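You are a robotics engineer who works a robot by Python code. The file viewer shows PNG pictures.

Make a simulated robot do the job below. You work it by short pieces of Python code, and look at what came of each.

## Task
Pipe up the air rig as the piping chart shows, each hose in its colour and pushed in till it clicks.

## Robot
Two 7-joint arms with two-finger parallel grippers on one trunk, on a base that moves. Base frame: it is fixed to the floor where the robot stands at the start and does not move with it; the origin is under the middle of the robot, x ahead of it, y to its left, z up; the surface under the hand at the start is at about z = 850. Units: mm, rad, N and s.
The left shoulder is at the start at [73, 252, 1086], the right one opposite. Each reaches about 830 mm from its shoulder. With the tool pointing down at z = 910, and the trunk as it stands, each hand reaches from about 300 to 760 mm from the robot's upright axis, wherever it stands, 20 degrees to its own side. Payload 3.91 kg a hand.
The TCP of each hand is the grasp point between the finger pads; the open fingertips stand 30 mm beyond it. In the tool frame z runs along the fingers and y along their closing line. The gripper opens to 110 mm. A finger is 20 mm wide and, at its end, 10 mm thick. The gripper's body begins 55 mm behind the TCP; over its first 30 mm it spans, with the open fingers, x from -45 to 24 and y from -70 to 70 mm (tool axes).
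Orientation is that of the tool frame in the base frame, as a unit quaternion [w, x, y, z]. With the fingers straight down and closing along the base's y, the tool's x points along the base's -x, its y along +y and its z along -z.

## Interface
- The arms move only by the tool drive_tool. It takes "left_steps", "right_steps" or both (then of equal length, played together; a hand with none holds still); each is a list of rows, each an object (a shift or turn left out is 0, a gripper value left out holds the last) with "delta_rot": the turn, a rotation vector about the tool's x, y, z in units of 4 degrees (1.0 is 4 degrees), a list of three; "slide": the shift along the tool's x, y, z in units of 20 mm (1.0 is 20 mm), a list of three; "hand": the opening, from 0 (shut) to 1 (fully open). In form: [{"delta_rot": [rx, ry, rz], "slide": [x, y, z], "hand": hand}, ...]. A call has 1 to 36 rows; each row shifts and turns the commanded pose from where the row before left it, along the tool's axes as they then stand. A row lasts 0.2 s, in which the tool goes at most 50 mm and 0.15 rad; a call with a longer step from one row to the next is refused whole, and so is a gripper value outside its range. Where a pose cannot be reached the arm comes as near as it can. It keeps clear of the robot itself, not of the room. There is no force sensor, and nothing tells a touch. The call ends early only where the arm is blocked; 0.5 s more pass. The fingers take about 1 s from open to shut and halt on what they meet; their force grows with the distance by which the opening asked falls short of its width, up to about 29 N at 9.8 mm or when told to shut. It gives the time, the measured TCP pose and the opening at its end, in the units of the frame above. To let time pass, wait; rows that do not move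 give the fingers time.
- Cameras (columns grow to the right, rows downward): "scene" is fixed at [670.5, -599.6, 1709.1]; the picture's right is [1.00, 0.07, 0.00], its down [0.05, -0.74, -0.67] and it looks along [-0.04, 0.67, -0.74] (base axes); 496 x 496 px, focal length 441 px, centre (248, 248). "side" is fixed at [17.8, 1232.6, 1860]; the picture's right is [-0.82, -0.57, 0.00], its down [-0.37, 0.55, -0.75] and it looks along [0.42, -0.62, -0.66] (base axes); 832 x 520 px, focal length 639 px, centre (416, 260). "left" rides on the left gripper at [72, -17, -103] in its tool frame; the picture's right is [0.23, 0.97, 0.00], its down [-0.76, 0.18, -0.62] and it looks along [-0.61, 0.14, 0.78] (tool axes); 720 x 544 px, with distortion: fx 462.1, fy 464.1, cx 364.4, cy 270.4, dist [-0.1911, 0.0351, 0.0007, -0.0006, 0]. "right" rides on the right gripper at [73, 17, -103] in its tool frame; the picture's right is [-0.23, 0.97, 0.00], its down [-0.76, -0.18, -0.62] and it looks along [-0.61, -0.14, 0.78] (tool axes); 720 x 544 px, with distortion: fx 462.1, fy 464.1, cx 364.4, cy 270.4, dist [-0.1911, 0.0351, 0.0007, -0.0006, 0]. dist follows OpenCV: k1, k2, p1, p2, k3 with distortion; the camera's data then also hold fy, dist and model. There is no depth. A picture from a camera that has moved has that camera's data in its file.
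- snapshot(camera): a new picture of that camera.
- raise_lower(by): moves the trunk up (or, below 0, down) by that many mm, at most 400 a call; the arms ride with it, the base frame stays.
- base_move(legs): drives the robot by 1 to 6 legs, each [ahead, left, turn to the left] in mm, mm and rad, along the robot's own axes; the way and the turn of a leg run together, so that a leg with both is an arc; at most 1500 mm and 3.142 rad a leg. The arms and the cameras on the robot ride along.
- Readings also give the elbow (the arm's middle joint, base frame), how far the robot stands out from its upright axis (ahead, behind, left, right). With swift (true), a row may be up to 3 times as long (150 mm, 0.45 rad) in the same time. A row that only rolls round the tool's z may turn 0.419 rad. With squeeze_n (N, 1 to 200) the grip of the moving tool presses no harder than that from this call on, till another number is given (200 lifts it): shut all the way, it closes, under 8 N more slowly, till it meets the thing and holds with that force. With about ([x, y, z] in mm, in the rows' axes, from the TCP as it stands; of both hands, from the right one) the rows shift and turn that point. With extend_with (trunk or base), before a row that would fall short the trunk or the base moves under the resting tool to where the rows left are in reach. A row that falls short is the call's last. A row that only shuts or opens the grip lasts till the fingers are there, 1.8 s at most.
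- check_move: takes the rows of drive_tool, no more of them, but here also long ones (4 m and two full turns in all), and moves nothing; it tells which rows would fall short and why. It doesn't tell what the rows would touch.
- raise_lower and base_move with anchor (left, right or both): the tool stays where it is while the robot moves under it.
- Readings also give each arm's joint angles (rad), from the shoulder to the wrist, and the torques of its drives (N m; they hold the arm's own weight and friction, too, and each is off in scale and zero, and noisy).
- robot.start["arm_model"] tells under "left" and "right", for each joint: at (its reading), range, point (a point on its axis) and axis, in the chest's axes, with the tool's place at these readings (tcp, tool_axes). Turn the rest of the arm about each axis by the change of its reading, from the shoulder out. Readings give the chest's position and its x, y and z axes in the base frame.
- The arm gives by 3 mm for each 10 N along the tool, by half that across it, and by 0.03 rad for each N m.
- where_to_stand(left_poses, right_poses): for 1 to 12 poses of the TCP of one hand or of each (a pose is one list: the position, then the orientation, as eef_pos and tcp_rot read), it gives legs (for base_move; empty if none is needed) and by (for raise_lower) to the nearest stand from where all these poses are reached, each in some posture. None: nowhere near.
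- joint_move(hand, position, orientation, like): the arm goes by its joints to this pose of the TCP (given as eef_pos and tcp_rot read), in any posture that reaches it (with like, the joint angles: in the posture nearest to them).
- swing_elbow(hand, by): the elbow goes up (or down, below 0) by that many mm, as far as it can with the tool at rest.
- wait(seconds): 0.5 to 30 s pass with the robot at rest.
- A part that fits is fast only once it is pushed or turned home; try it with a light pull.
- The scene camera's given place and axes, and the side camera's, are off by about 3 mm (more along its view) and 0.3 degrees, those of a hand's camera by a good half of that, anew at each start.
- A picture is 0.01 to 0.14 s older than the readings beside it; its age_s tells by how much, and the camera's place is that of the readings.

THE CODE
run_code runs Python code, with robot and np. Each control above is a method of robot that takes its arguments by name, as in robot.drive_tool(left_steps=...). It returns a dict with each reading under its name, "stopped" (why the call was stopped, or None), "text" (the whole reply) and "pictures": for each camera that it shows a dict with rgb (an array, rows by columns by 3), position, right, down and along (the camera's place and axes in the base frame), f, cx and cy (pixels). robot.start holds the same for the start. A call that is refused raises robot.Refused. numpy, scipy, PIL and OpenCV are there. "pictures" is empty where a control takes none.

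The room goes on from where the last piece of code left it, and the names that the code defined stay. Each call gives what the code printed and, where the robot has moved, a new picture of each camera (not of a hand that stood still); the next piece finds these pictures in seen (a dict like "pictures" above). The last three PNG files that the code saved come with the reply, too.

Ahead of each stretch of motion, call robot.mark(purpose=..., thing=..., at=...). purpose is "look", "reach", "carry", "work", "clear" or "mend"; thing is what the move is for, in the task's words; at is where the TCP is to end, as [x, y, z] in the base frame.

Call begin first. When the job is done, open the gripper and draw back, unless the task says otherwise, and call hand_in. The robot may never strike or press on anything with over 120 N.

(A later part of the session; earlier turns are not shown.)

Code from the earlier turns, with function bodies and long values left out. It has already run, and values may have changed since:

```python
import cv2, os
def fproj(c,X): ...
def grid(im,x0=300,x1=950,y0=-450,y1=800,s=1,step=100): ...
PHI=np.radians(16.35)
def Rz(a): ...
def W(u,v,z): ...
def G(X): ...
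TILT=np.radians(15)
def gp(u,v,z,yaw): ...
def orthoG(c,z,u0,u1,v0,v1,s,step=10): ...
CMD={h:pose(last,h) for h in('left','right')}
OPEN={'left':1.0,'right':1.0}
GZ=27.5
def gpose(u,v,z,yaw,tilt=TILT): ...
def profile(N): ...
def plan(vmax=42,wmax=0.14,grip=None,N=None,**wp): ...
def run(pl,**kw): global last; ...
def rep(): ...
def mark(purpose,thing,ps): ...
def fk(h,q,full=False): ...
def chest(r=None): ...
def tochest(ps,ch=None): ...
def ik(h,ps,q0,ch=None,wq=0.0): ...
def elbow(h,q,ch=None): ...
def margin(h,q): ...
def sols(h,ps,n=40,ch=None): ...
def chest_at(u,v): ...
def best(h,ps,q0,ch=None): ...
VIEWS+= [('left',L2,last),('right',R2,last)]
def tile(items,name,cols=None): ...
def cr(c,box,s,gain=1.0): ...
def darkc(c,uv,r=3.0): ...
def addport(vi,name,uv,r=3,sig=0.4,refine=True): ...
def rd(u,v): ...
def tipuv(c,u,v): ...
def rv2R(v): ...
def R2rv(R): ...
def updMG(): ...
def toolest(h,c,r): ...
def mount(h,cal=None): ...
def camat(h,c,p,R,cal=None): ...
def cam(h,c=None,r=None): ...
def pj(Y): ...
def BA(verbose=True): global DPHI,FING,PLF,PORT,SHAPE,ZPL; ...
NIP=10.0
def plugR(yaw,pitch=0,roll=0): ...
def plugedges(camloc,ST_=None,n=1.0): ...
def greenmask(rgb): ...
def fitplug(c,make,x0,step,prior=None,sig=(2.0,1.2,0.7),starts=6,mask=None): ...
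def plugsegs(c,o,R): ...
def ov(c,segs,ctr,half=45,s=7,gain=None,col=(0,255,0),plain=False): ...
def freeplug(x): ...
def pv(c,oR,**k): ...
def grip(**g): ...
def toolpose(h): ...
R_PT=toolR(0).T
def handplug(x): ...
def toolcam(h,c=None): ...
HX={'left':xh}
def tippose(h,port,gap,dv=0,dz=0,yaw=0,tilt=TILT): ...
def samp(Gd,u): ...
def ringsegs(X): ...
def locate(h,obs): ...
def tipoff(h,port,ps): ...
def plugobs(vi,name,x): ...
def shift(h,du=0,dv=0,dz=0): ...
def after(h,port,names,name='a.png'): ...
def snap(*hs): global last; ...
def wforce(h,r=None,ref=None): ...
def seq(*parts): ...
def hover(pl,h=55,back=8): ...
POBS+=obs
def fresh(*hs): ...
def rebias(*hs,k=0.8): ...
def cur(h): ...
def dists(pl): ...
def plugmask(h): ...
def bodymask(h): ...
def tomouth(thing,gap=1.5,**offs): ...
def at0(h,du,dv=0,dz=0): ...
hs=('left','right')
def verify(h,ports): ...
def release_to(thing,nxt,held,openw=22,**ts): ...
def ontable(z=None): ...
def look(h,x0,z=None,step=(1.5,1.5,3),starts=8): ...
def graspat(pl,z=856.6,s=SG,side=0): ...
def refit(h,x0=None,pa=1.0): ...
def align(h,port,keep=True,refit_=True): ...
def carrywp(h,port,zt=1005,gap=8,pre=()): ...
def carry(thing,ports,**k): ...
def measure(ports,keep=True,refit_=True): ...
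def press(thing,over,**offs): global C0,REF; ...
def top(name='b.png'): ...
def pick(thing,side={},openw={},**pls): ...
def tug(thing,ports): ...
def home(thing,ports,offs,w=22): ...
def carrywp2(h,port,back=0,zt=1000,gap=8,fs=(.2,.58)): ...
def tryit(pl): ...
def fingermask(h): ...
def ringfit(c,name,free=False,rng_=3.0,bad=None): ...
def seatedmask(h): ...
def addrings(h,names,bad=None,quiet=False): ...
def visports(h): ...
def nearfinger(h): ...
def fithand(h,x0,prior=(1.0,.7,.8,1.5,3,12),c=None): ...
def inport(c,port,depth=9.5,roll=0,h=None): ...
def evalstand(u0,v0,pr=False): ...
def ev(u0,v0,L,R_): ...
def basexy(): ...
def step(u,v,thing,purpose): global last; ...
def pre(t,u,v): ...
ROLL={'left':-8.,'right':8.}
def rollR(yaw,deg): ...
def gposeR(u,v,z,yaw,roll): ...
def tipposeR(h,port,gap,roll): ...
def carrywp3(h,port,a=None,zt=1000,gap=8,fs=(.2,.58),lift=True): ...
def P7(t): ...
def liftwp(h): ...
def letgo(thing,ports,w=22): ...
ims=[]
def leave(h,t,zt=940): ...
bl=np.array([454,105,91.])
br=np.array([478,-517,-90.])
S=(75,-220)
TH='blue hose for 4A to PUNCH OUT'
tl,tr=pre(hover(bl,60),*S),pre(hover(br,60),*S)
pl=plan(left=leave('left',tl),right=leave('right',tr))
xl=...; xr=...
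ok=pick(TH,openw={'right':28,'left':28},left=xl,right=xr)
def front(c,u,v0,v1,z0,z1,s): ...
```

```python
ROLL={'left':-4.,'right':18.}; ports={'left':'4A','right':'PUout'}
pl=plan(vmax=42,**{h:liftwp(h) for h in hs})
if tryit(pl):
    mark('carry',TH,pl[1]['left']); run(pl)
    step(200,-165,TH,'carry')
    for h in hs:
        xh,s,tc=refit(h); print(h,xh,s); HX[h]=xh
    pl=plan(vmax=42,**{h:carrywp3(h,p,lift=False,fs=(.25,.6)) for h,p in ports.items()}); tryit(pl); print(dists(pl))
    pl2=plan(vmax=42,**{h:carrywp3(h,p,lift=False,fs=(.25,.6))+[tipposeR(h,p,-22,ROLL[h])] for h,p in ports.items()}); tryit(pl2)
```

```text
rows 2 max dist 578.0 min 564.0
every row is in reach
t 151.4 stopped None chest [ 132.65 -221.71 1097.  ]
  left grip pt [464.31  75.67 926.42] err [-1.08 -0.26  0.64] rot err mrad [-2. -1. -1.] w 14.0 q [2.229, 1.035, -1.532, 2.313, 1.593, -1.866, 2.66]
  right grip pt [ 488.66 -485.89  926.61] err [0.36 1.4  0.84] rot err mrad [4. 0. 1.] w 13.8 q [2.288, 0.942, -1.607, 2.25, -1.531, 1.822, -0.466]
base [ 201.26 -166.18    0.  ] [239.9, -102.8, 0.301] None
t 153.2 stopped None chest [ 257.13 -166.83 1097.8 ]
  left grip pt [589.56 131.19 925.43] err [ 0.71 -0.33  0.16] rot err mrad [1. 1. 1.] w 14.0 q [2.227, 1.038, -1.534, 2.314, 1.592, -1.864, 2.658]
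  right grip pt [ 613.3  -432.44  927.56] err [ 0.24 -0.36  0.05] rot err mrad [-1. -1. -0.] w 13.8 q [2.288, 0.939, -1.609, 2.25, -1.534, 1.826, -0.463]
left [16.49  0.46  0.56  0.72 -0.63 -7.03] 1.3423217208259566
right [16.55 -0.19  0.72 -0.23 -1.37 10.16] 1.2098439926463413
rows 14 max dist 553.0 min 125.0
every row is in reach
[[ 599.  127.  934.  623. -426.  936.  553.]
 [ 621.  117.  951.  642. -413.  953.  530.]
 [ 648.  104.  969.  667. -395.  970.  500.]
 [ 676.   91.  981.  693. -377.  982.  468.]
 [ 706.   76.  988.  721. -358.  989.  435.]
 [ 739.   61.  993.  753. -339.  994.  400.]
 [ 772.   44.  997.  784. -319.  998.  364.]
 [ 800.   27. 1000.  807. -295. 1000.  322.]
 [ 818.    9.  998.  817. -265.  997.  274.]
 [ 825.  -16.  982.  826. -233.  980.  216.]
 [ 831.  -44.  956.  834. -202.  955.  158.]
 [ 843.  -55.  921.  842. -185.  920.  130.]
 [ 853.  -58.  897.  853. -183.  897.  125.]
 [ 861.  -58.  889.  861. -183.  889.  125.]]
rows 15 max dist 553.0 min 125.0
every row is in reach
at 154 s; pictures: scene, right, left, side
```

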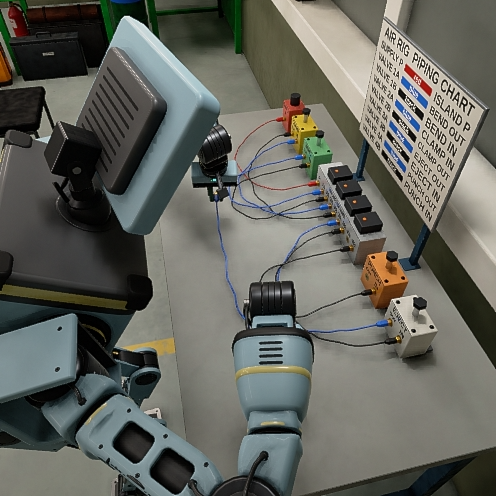

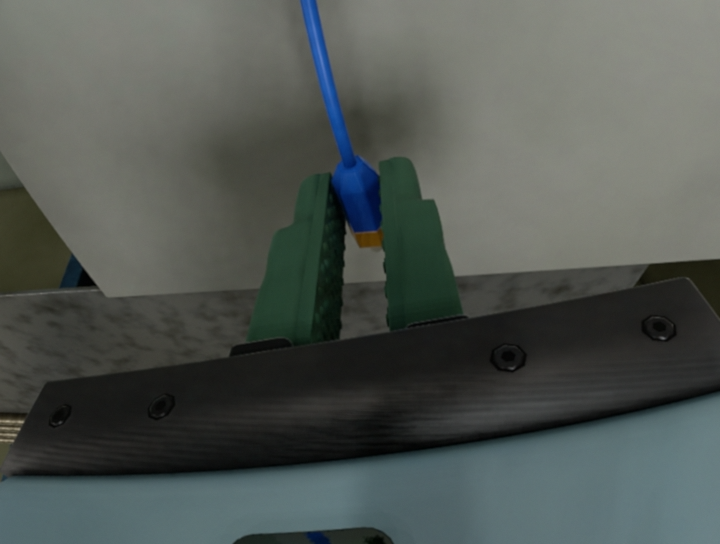

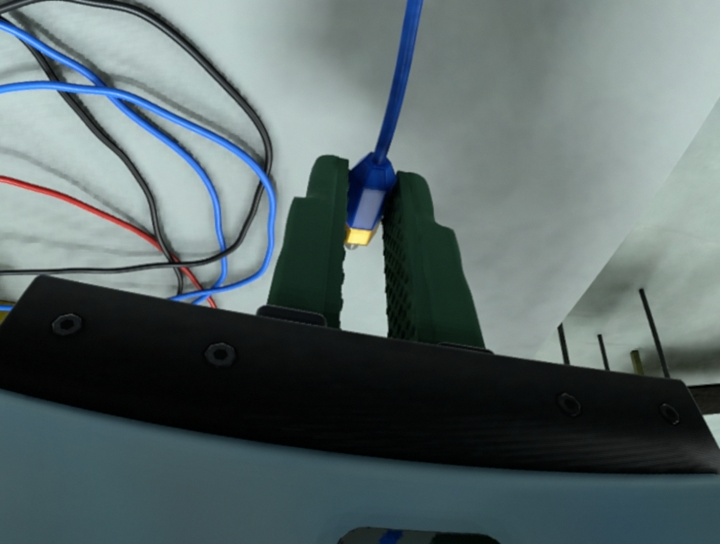

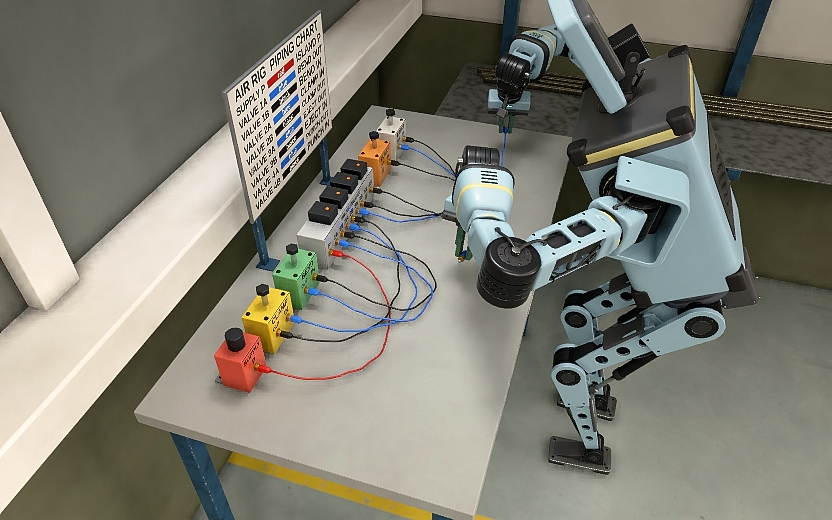

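```python
mark('carry',TH,pl[1]['left']); run(pl); fresh(*hs); offs=measure(ports)
bias={h:G(toolpose(h)[0]-CMD[h][0])[0] for h in hs}; print(bias)
```

```text
t 157.6 stopped None chest [ 256.24 -167.4  1097.7 ]
  left grip pt [861.05 -58.39 891.03] err [-0.41 -0.21  2.06] rot err mrad [-3. -4. -3.] w 14.0 q [2.119, 0.367, -1.559, 1.285, 1.412, -1.37, 0.927]
  right grip pt [ 862.54 -181.69  888.93] err [ 1.24  1.47 -0.02] rot err mrad [ 1.  2. -4.] w 13.8 q [2.059, 0.291, -1.494, 1.241, -1.679, 1.215, -2.128]
left in hand [16.28  0.42  0.48  0.76 -1.2  -4.4 ] at grasp [16.25  0.48  0.74  0.79 -0.14 -5.78] 1.24
  left rings: 1B[-1.2  0.9] q1.9 v0.0/0.5; 2A[-0.9  0.7] q2.0 v0.0/0.5; 2B[-0.7  0.5] q1.9 v0.0/0.5; 3A[-0.3  0.5] q1.9 v0.0/0.3; 4A[-0.   0.2] q2.2 v0.5/0.4; PUout[-0.9 -0.1] q1.5 v1.0/1.0
 locate [ 0.15  0.23 -0.34] [-0.2   0.04  2.81] res 0.66
left 4A tip offset (u,v,z) [-8.41 -0.12  1.44] yaw 0.6 pitch -1.0
  tool-cmd [-0.31  0.04  1.47]
right in hand [16.96 -0.23  0.91 -0.38 -0.48  8.54] at grasp [16.47 -0.41  0.88 -0.17 -0.73  8.91] 1.15
  right rings: 4A[0.1 0.9] q1.6 v1.0/1.0; 4B[-0.3  1. ] q1.7 v0.0/0.6; PUout[-0.8  0.7] q1.6 v0.7/0.4
 locate [ 0.49  0.61 -1.1 ] [-1.5  -0.14 -0.4 ] res 0.81
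right PUout tip offset (u,v,z) [-6.27  1.49 -0.25] yaw -0.5 pitch -0.7
  tool-cmd [ 1.33  1.85 -0.48]
{'left': np.float64(-0.4596095457788013), 'right': np.float64(0.8489573630094019)}
at 158 s; pictures: scene, right, left, side, a.png
```

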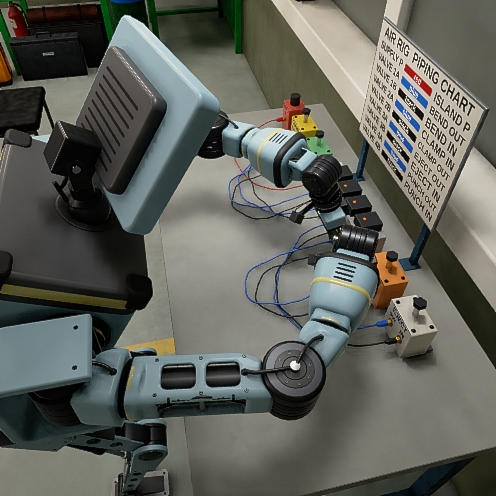

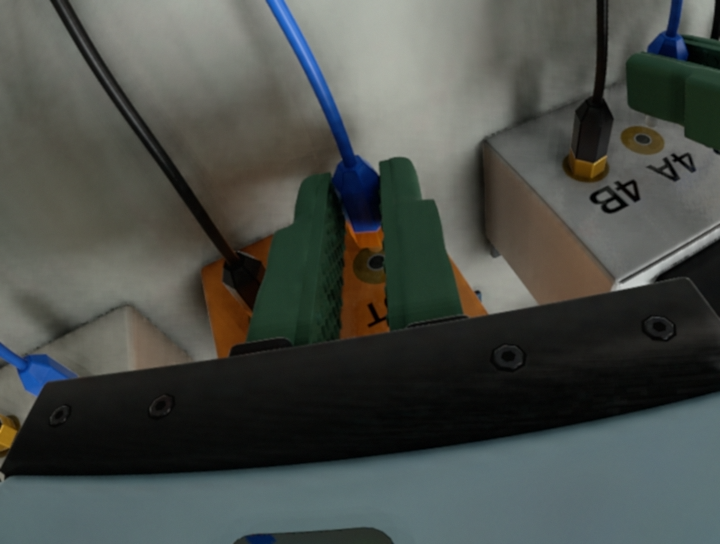

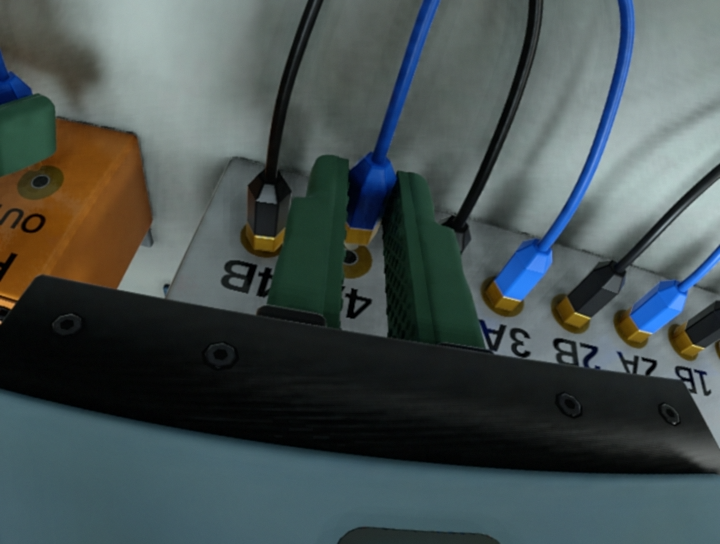

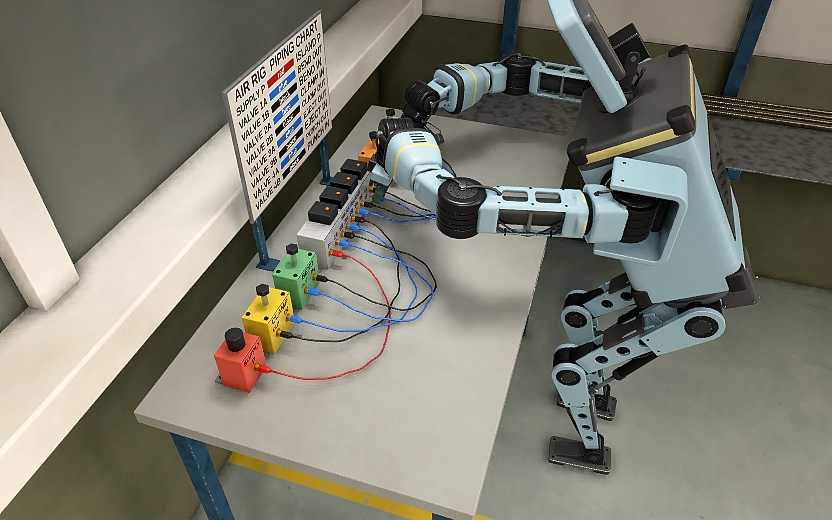

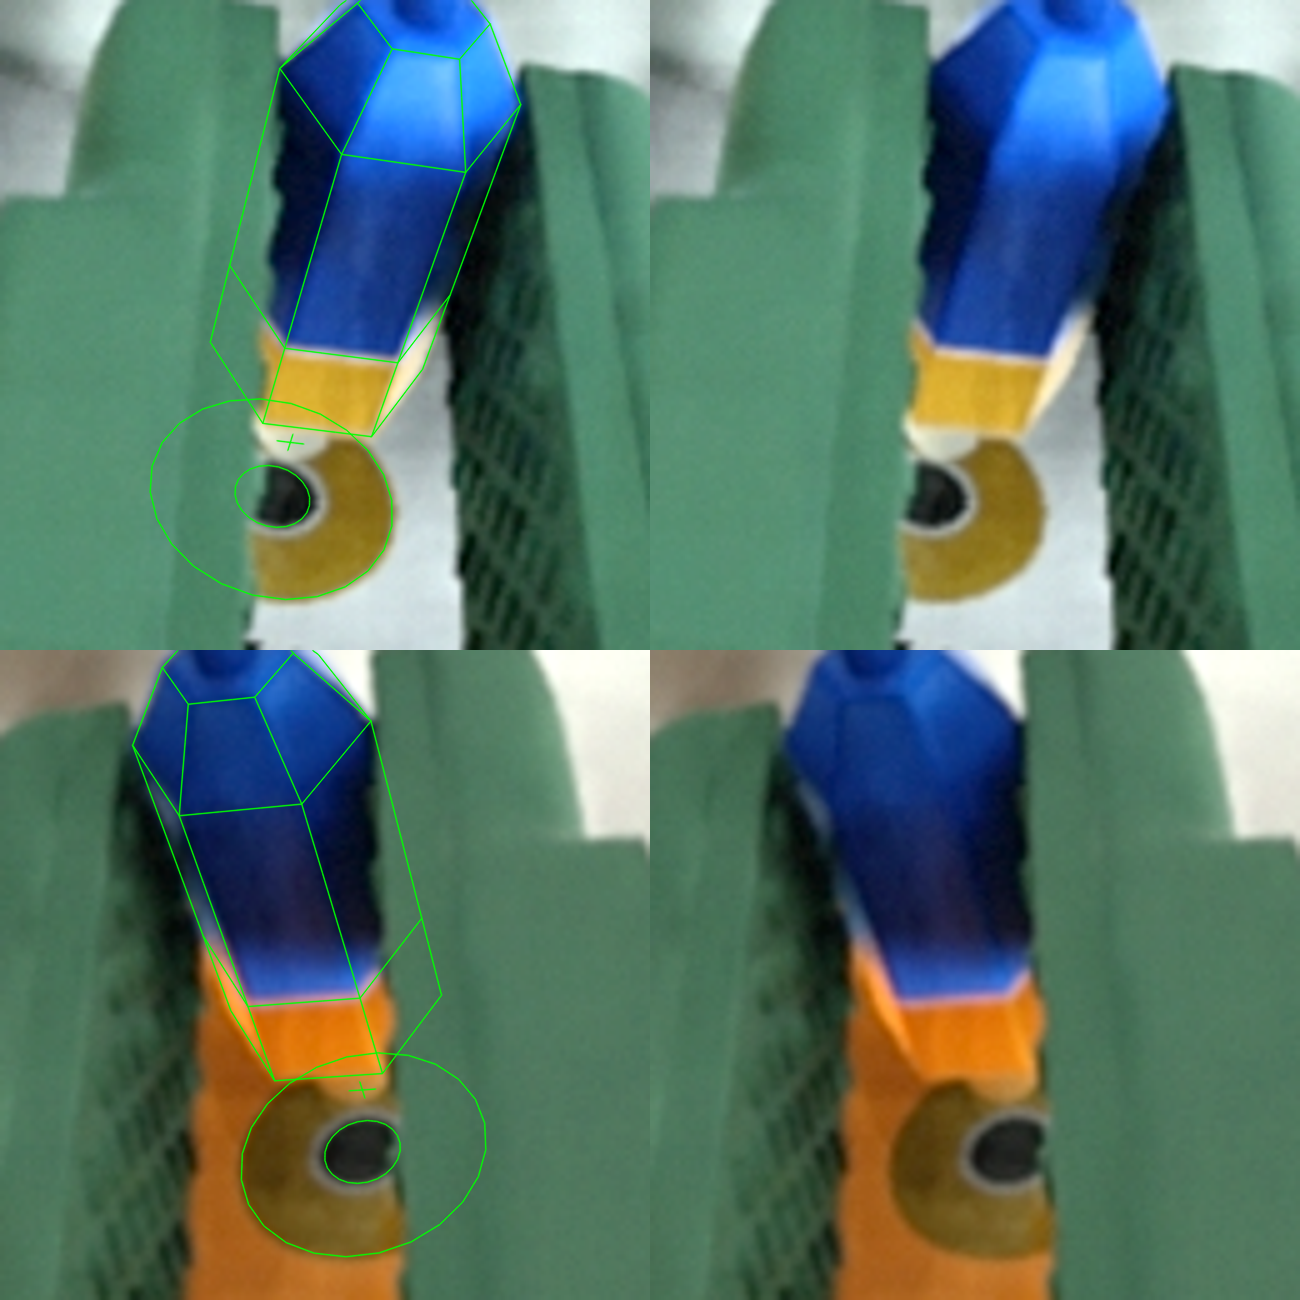

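```python
offs['left'][2]-=0.5; offs['right'][1]-=0.4
TUG={h:bias[h]*0.7+3.3 for h in hs}
print(home(TH,ports,offs,w=21))
```

```text
t 159.8 stopped None chest [ 252.05 -167.84 1097.7 ]
  left grip pt [879.88 -57.76 889.17] err [-9.83 -0.42  1.9 ] rot err mrad [ 5. 18.  5.] w 14.0 q [2.107, 0.29, -1.546, 1.108, 1.431, -1.382, 0.826]
  right grip pt [ 880.25 -183.22  888.94] err [-7.19  1.47  0.53] rot err mrad [-7. 20.  5.] w 13.8 q [2.056, 0.229, -1.48, 1.08, -1.639, 1.232, -2.243]
force {'left': 21.9, 'right': 16.2}
left in hand [16.36  0.51  0.66  0.78 -0.47 -4.75] at grasp [16.25  0.48  0.74  0.79 -0.14 -5.78] 1.29
  left rings: 2A[-0.2  0.6] q1.8 v0.0/0.5; 2B[-0.1  0.7] q1.7 v0.0/0.5; 3A[0.1 0.7] q1.8 v0.0/0.5; 4A[-0.1  1.2] q1.3 v0.0/0.2 SKIP; PUout[-0.  -0.6] q0.5 v1.0/0.8 SKIP
 locate [-0.24 -0.16 -0.32] [-0.27  0.05  0.17] res 0.19
left 4A tip offset (u,v,z) [ 9.89  0.75 -0.53] yaw 0.9 pitch -1.6
  tool-cmd [-10.31  -0.1    1.49]
right in hand [16.74 -0.3   0.92 -0.48 -0.8   8.67] at grasp [16.47 -0.41  0.88 -0.17 -0.73  8.91] 1.19
  right rings: 4A[-1.5 -0.1] q0.2 v1.0/1.0 SKIP; 4B[-0.6  0.9] q1.5 v0.0/0.6; PUout[-0.6  2.2] q1.0 v0.0/0.2 SKIP
 locate [-0.35  0.11 -0.26] [-0.25  0.07  0.35] res 0.39
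right PUout tip offset (u,v,z) [10.39 -0.97 -0.32] yaw 0.1 pitch -2.0
  tool-cmd [-7.94  0.69  0.51]
t 160.6 stopped None chest [ 258.6  -167.16 1098.  ]
  left grip pt [879.24 -56.43 889.19] err [1.8  1.14 1.7 ] rot err mrad [ -2. -12.   1.] w 14.0 q [2.129, 0.326, -1.578, 1.189, 1.431, -1.347, 0.876]
  right grip pt [ 880.17 -183.65  888.27] err [ 3.59  0.84 -0.37] rot err mrad [ 2. -3.  2.] w 13.8 q [2.059, 0.26, -1.482, 1.152, -1.665, 1.213, -2.199]
force {'left': -9.1, 'right': -1.5}
  left rings: 2A[-0.1  0.9] q1.7 v0.0/0.4; 2B[0.2 0.8] q1.7 v0.0/0.5; 3A[0.4 0.7] q1.8 v0.0/0.5; 4A[0.5 1. ] q1.4 v0.0/0.2 SKIP; PUout[ 0.3 -0.6] q0.5 v1.0/0.8 SKIP
 locate [-0.22 -0.35 -0.43] [-0.47  0.01  0.23] res 0.3
left 4A tip offset (u,v,z) [ 9.96  1.15 -0.61] yaw 0.9 pitch 0.1
  tool-cmd [2.03 0.52 0.42]
  right rings: 4A[-1.4 -0.3] q0.2 v1.0/1.0 SKIP; 4B[-0.5  0.6] q1.5 v0.0/0.6; PUout[-0.6  1.3] q1.0 v0.0/0.2 SKIP
 locate [-0.27  0.12 -0.18] [-0.16  0.05  0.27] res 0.3
right PUout tip offset (u,v,z) [10.26 -0.93 -0.62] yaw -0.1 pitch -0.7
  tool-cmd [ 2.81  0.61 -0.64]
t 161.5 stopped None chest [ 256.22 -167.81 1098.1 ]
  left grip pt [876.34 -57.38 889.03] err [-0.89  0.16  1.6 ] rot err mrad [-2. -4.  3.] w 20.7 q [2.129, 0.325, -1.578, 1.189, 1.436, -1.354, 0.878]
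  right grip pt [ 876.47 -184.75  887.79] err [-0.17 -0.24 -0.87] rot err mrad [ 1. -5.  1.] w 21.1 q [2.058, 0.265, -1.484, 1.161, -1.667, 1.211, -2.194]
 locate [-1.12 -1.3   1.  ] [-4.35 -1.25  2.07] res 1.48
4A depth,v,z,yaw,pitch,roll [10.6   0.01  0.04  0.24  0.45 -8.45] 1.54
 locate [-0.23  0.23 -0.02] [0.01 0.06 0.27] res 0.29
PUout depth,v,z,yaw,pitch,roll [ 9.85 -0.8  -0.05  0.7  -0.21 25.6 ] 1.63
True
at 162 s; pictures: scene, right, left, side, b.png, a.png
```

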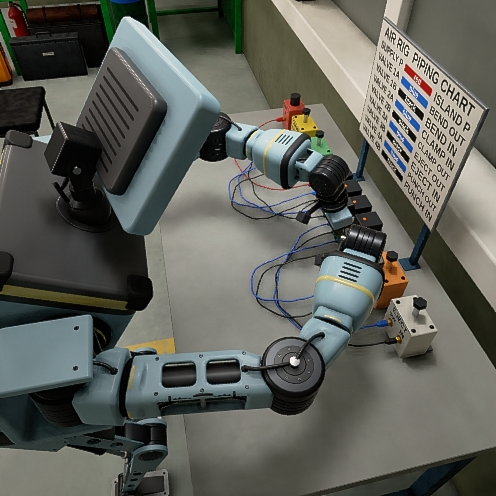

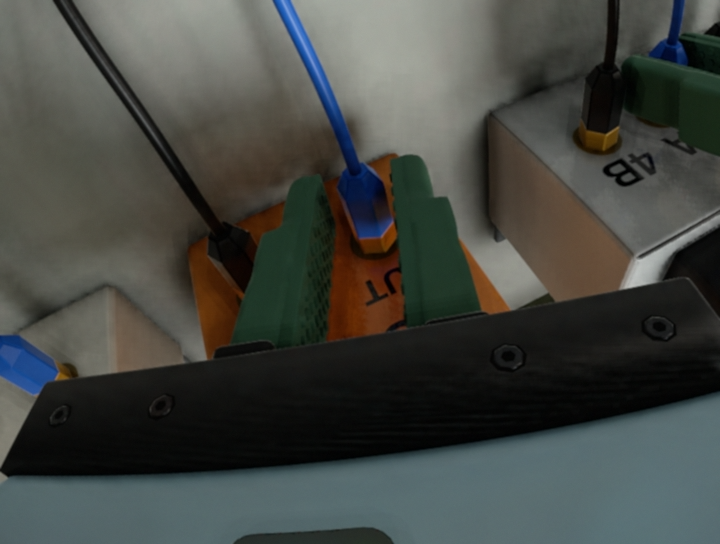

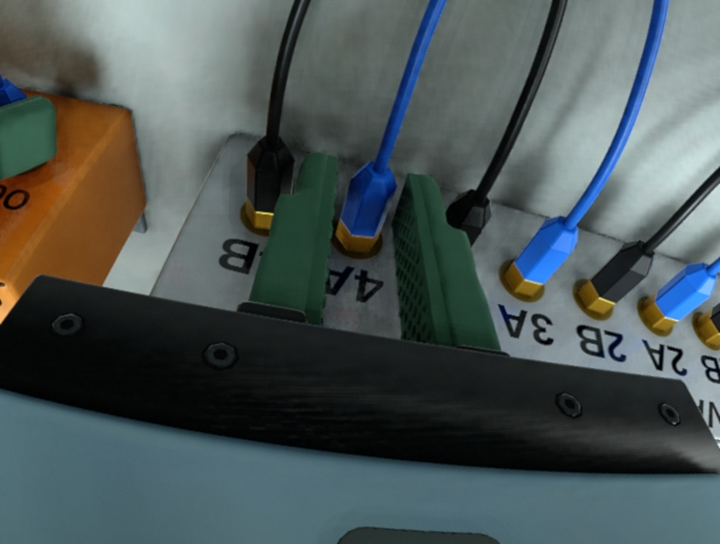

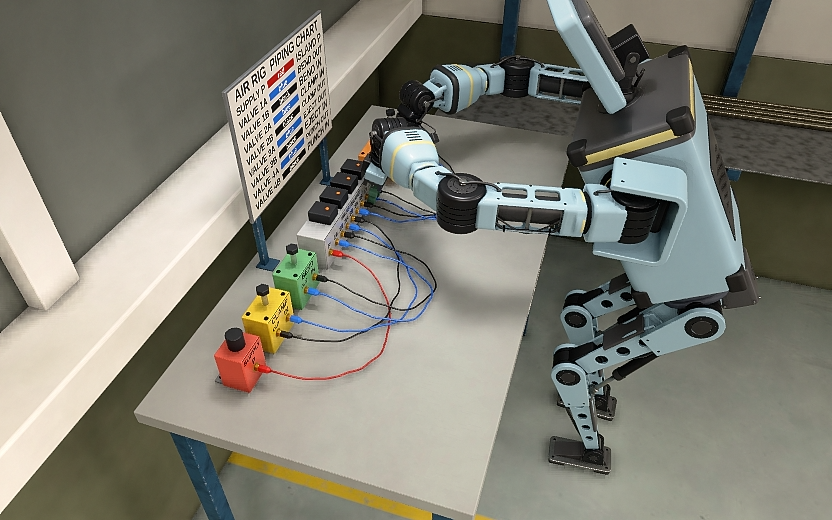

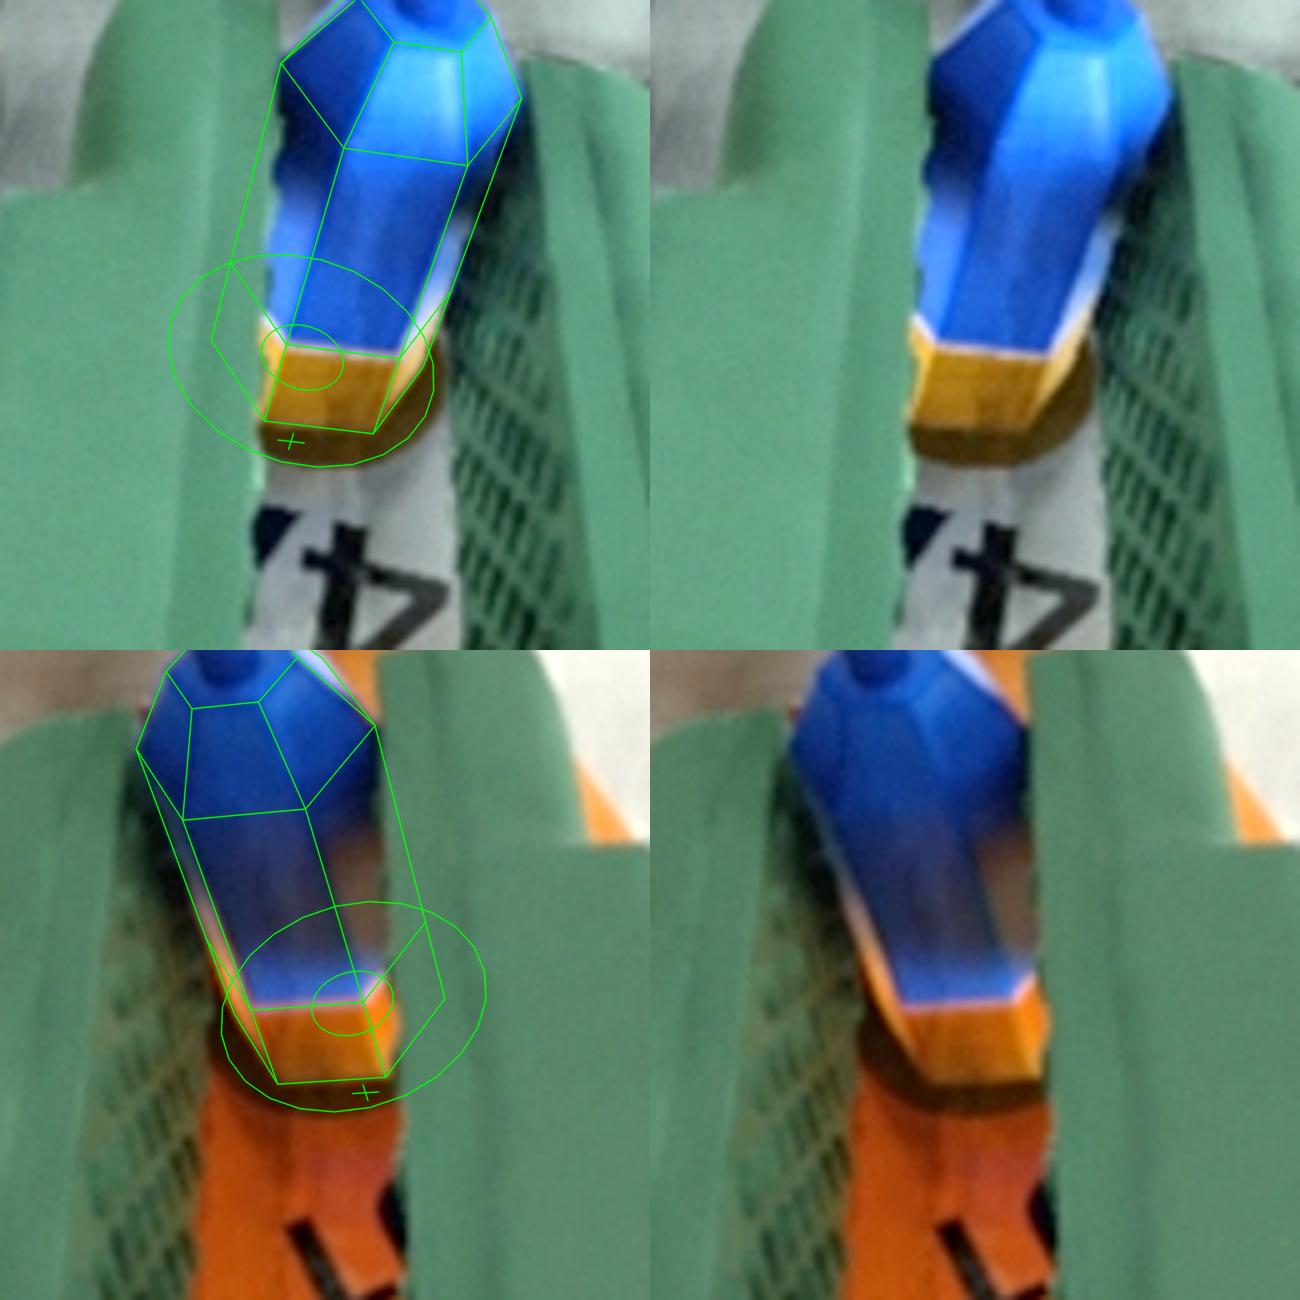

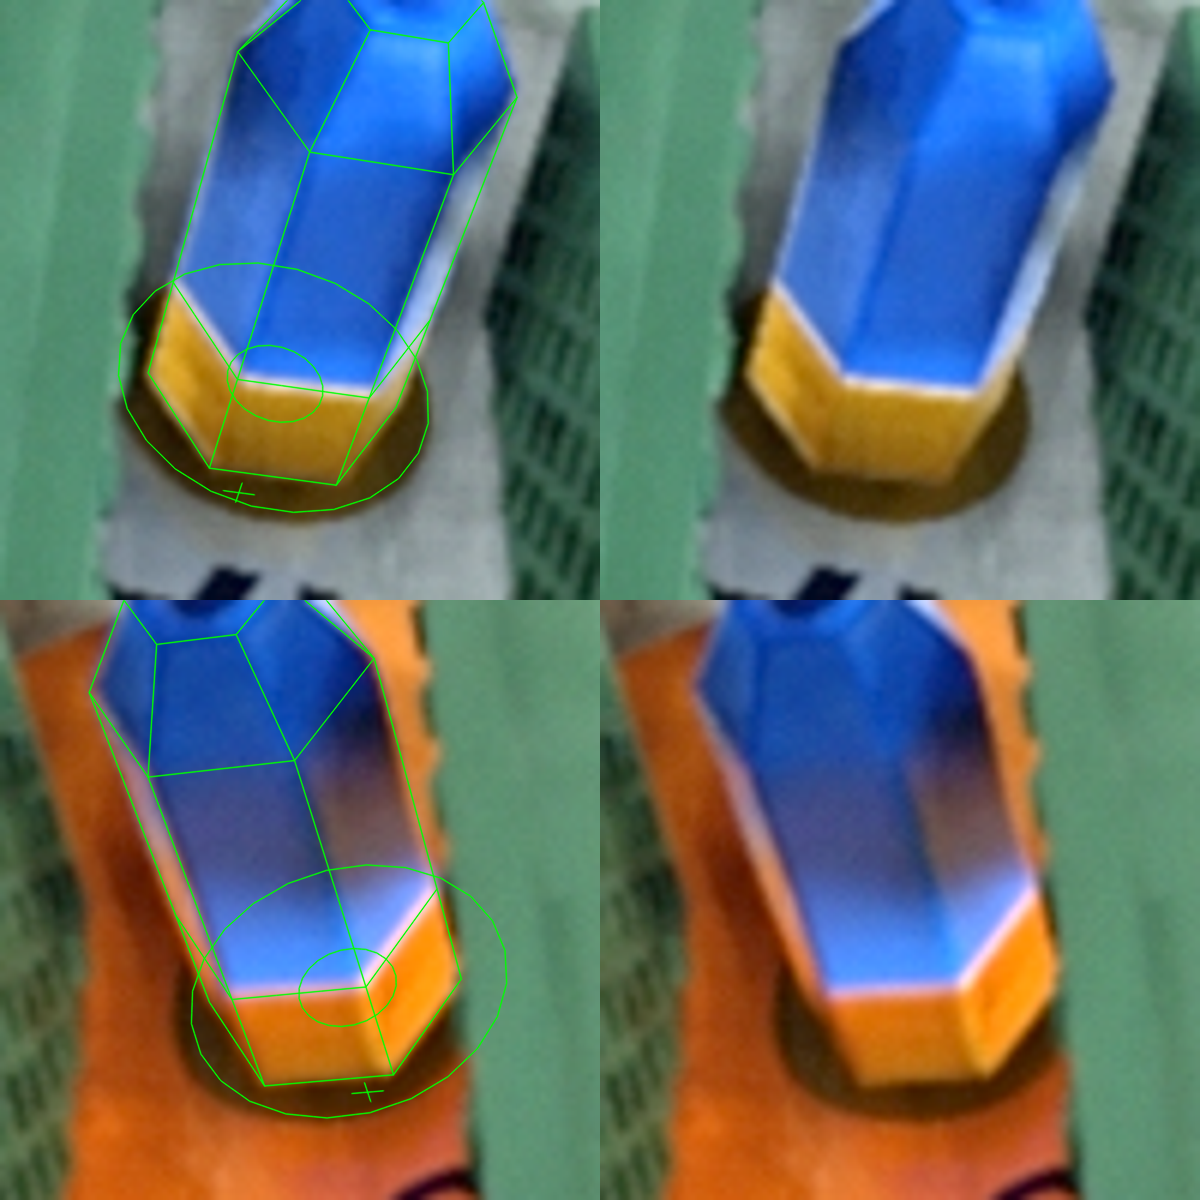

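```python
V={}
for h,c,r in VIEWS[-24:]:
    if h=='left' and r['t']>157: V[r['t']]=(c,r)
print(list(V))
ims=[]
for t,(c,r) in V.items():
    cc=cam('left',c,r)
    a=front(cc,895.8,-80,-35,875,920,10); ims.append(a)
for t,(c,r) in V.items():
    cc=cam('left',c,r)
    ims.append(orthoG(cc,895.8,860,905,-80,-35,10,10))
tile(ims,'c.png',len(V))
```

```text
[157.6, 159.8, 160.6, 161.5]
at 162 s; pictures: c.png
```

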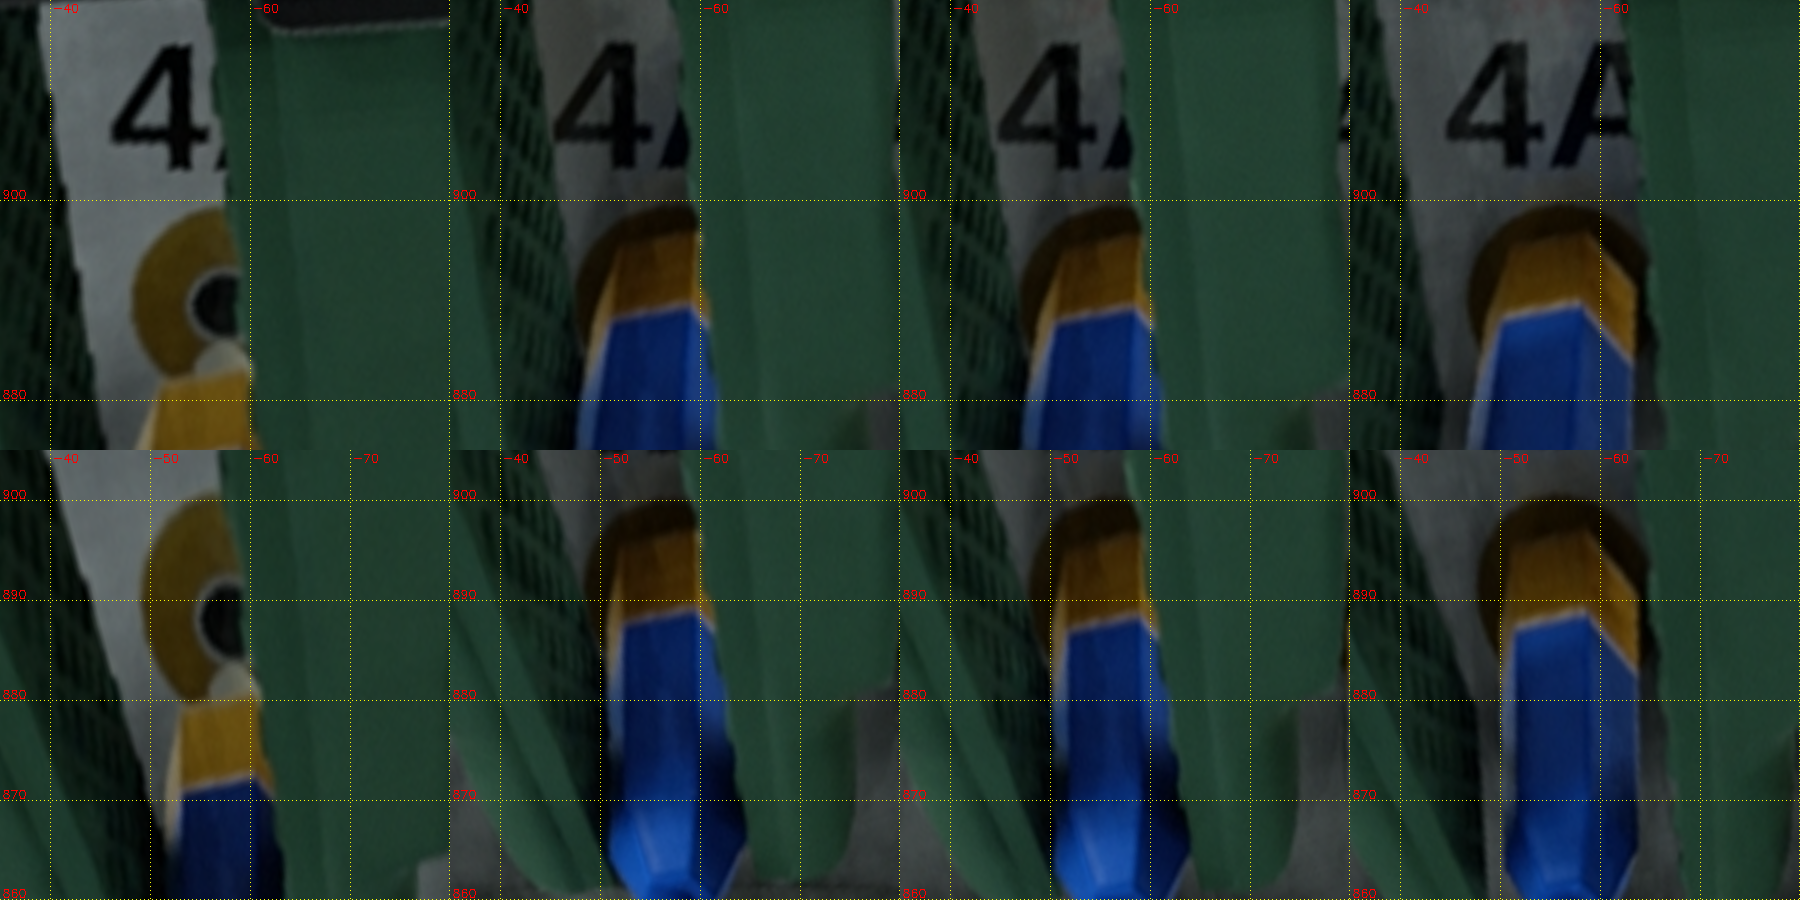

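```python
fin={'left':gpose(725,130,985,0,np.radians(27) if abs(TILT)<1 else 27),'right':gpose(725,-300,985,0,np.radians(27) if abs(TILT)<1 else 27)}
wp={}
for h in hs:
    a=cur(h); p,R=CMD[h]; b=G(fin[h][0])
    wp[h]=[(p-R@[0,0,32],R),gposeR(815,a[1]+(b[1]-a[1])*.35,955,0,ROLL[h]*.5),fin[h]]
pl=plan(vmax=38,grip={h:90 for h in hs},**wp)
for h in hs:
    rows=pl[0][h+'_steps']; n=len(rows)
    for i,r in enumerate(rows): r['hand']=float(OPEN[h]+(90/110-OPEN[h])*np.clip((i-2)/max(1,n-3),0,1))
print(TILT); print(dists(pl)); print([round(r['hand']*110) for r in pl[0]['left_steps']])
if tryit(pl):
    mark('clear',TH,fin['left']); run(pl); fresh(*hs); top()
```

```text
0.2617993877991494
[[ 875.  -57.  901.  875. -187.  899.  130.]
 [ 864.  -52.  925.  868. -195.  919.  142.]
 [ 844.  -29.  941.  849. -206.  937.  177.]
 [ 823.   -3.  951.  827. -218.  949.  215.]
 [ 803.   24.  960.  805. -232.  960.  255.]
 [ 782.   50.  969.  784. -247.  969.  297.]
 [ 762.   77.  976.  763. -264.  976.  341.]
 [ 743.  104.  982.  743. -282.  982.  386.]
 [ 731.  122.  984.  731. -294.  984.  416.]
 [ 725.  130.  985.  725. -300.  985.  430.]]
[21, 21, 21, 31, 41, 51, 60, 70, 80, 90]
rows 10 max dist 430.0 min 130.0
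every row is in reach
t 164.0 stopped None chest [ 256.32 -167.84 1098.3 ]
  left grip pt [723.84 127.13 987.4 ] err [-1.17 -2.91  2.4 ] rot err mrad [ 2. -0. -0.] w 89.9 q [2.288, 1.093, -1.484, 2.105, 1.374, -1.487, 0.998]
  right grip pt [ 723.87 -300.31  983.92] err [-1.18 -0.29 -1.1 ] rot err mrad [-1. -2. -1.] w 89.5 q [2.334, 0.67, -1.541, 2.07, -1.799, 1.562, -1.73]
at 164 s; pictures: scene, right, left, side, b.png
```

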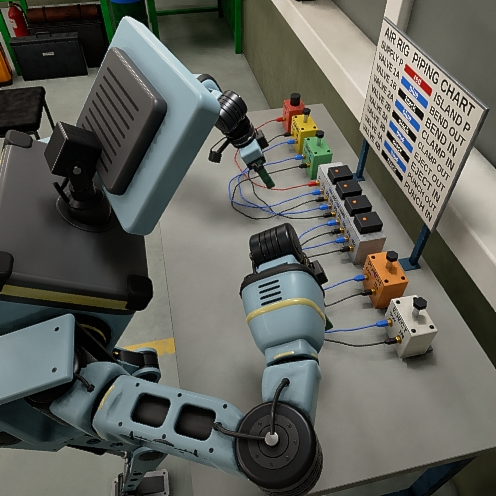

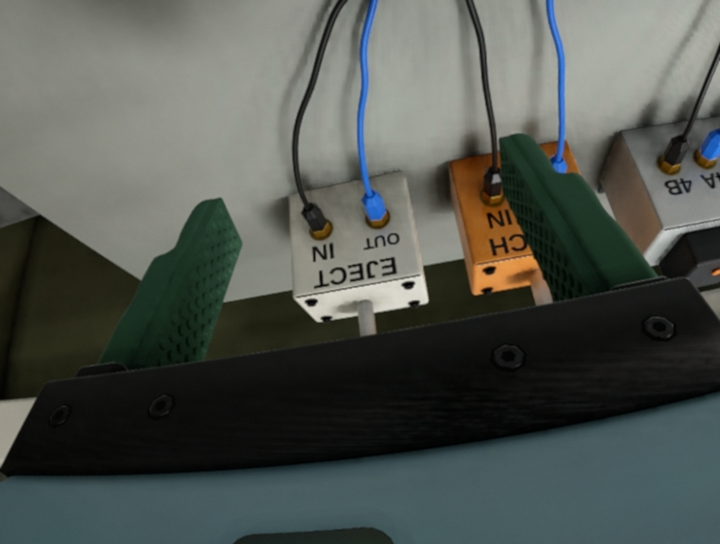

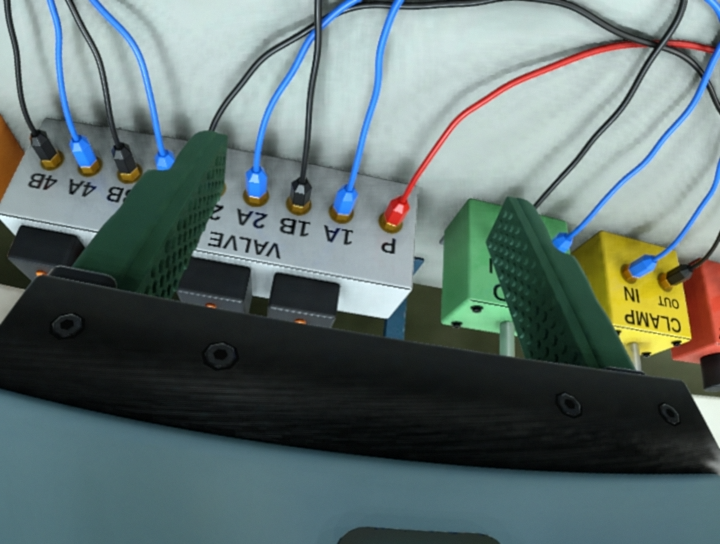

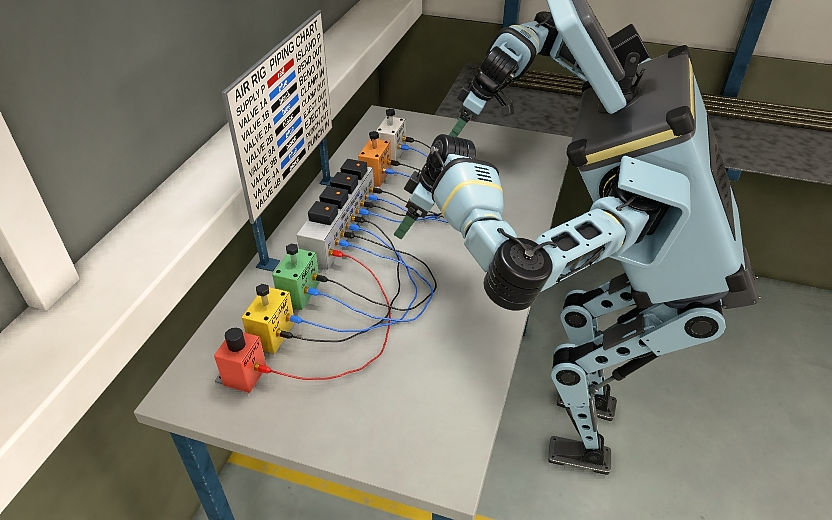

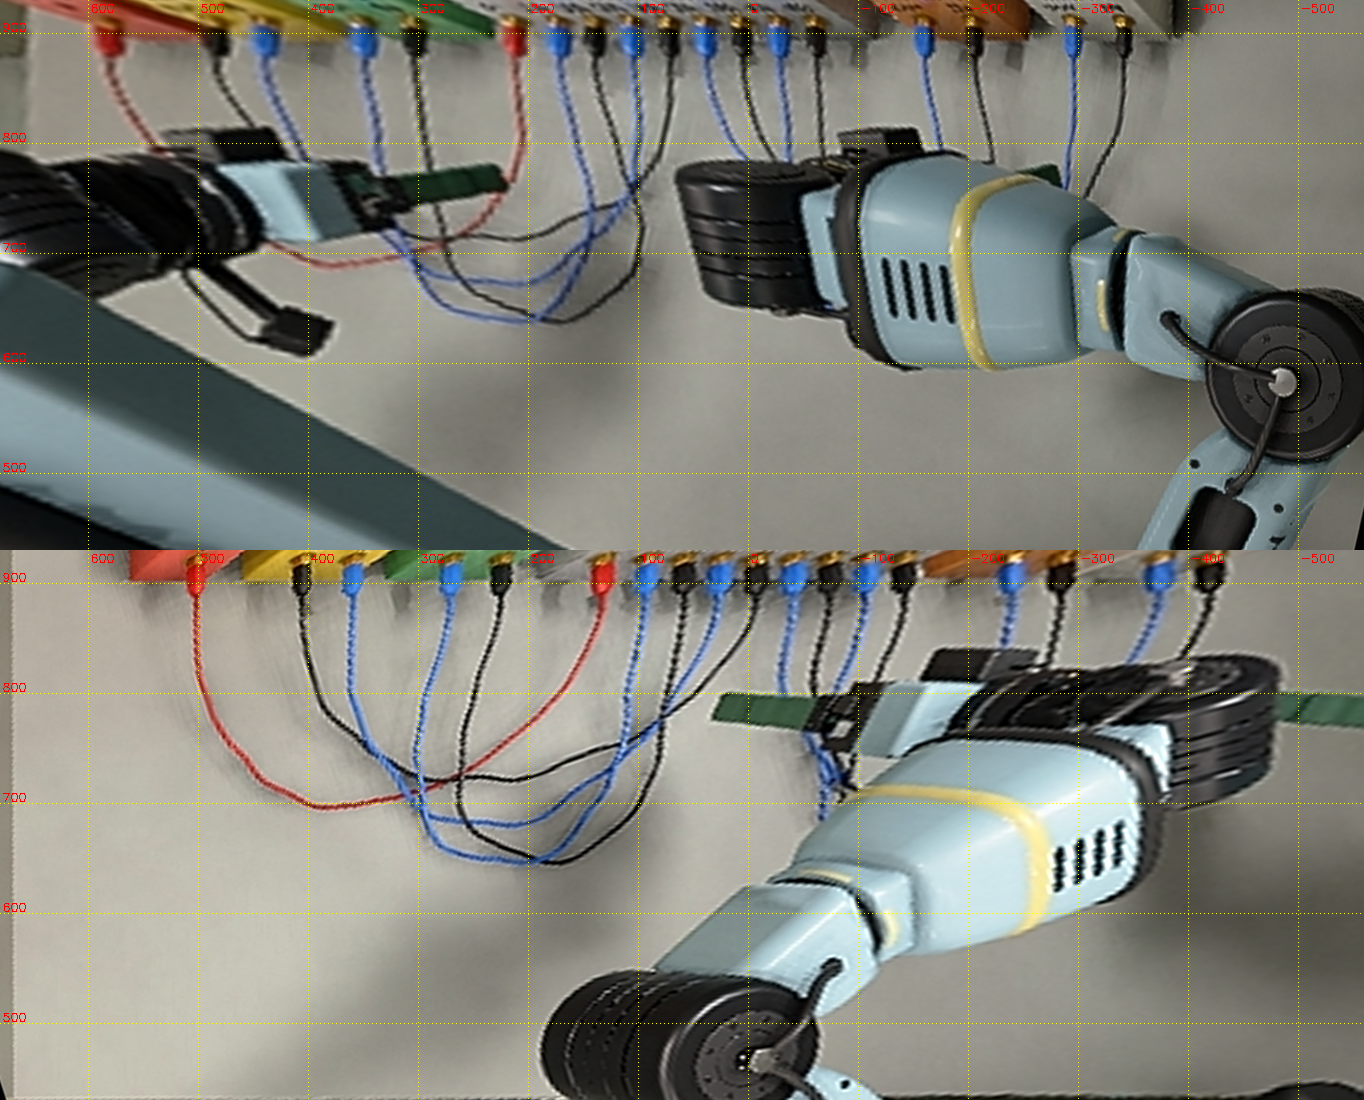

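```python
c=seen['scene']['rgb']; c2=seen['side']['rgb']
def warp(im,src,w=620,h=620):
    M=cv2.getPerspectiveTransform(np.float32(src),np.float32([[0,0],[w,0],[w,h],[0,h]])); return cv2.warpPerspective(im,M,(w,h),flags=cv2.INTER_CUBIC)
tile([warp(c,[[385,15],[488,88],[432,240],[355,133]]),warp(c2,[[224,90],[321,10],[328,135],[250,224]])],'b.png',2)
ims=[]
c0,r0=V[157.6]; vi=[i for i,v in enumerate(VIEWS) if v[0]=='left' and v[1] is c0][0]
obs=[o for o in POBS if VIEWS[o[0]][0]=='left' and VIEWS[o[0]][2]['t']==157.6]
cc=camat('left',VIEWS[obs[0][0]][1],*locate('left',obs))
for p_ in ['4B','3A','2B','2A']:
    best=None
    for ro in(-20,0,20):
        mk=lambda x:(W(*(PORT[p_]+[x[0]-NIP,x[1],x[2]])),plugR(np.degrees(PHI)+x[3],x[4],x[5]))
        x,s=fitplug(cc,mk,[9.5,0,0,0,0,ro],[.7,.4,.4,1,1,3],prior=np.array([4,.5,.25,2,1.5,20]),starts=3)
        if best is None or s>best[1]: best=(x,s,mk(x))
    x,s,o=best; print(p_,x,round(s,2)); ims.append(ov(cc,plugsegs(cc,*o)+ringsegs(PORT[p_]),o[0]-8*o[1][:,0],half=40,s=5))
tile(ims,'a.png',4)
```

```text
locate [ 0.15  0.23 -0.34] [-0.2   0.04  2.81] res 0.66
4B [ 9.96  0.19 -0.12  0.08 -1.03 -8.67] 1.35
3A [ 9.94 -0.2  -0.04  0.34  0.22  0.8 ] 1.64
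2B [ 9.1   0.16 -0.06  0.82 -0.07  8.85] 1.57
2A [ 9.34 -0.05 -0.04  1.09  0.18  3.04] 1.54
at 164 s; pictures: b.png, a.png
```

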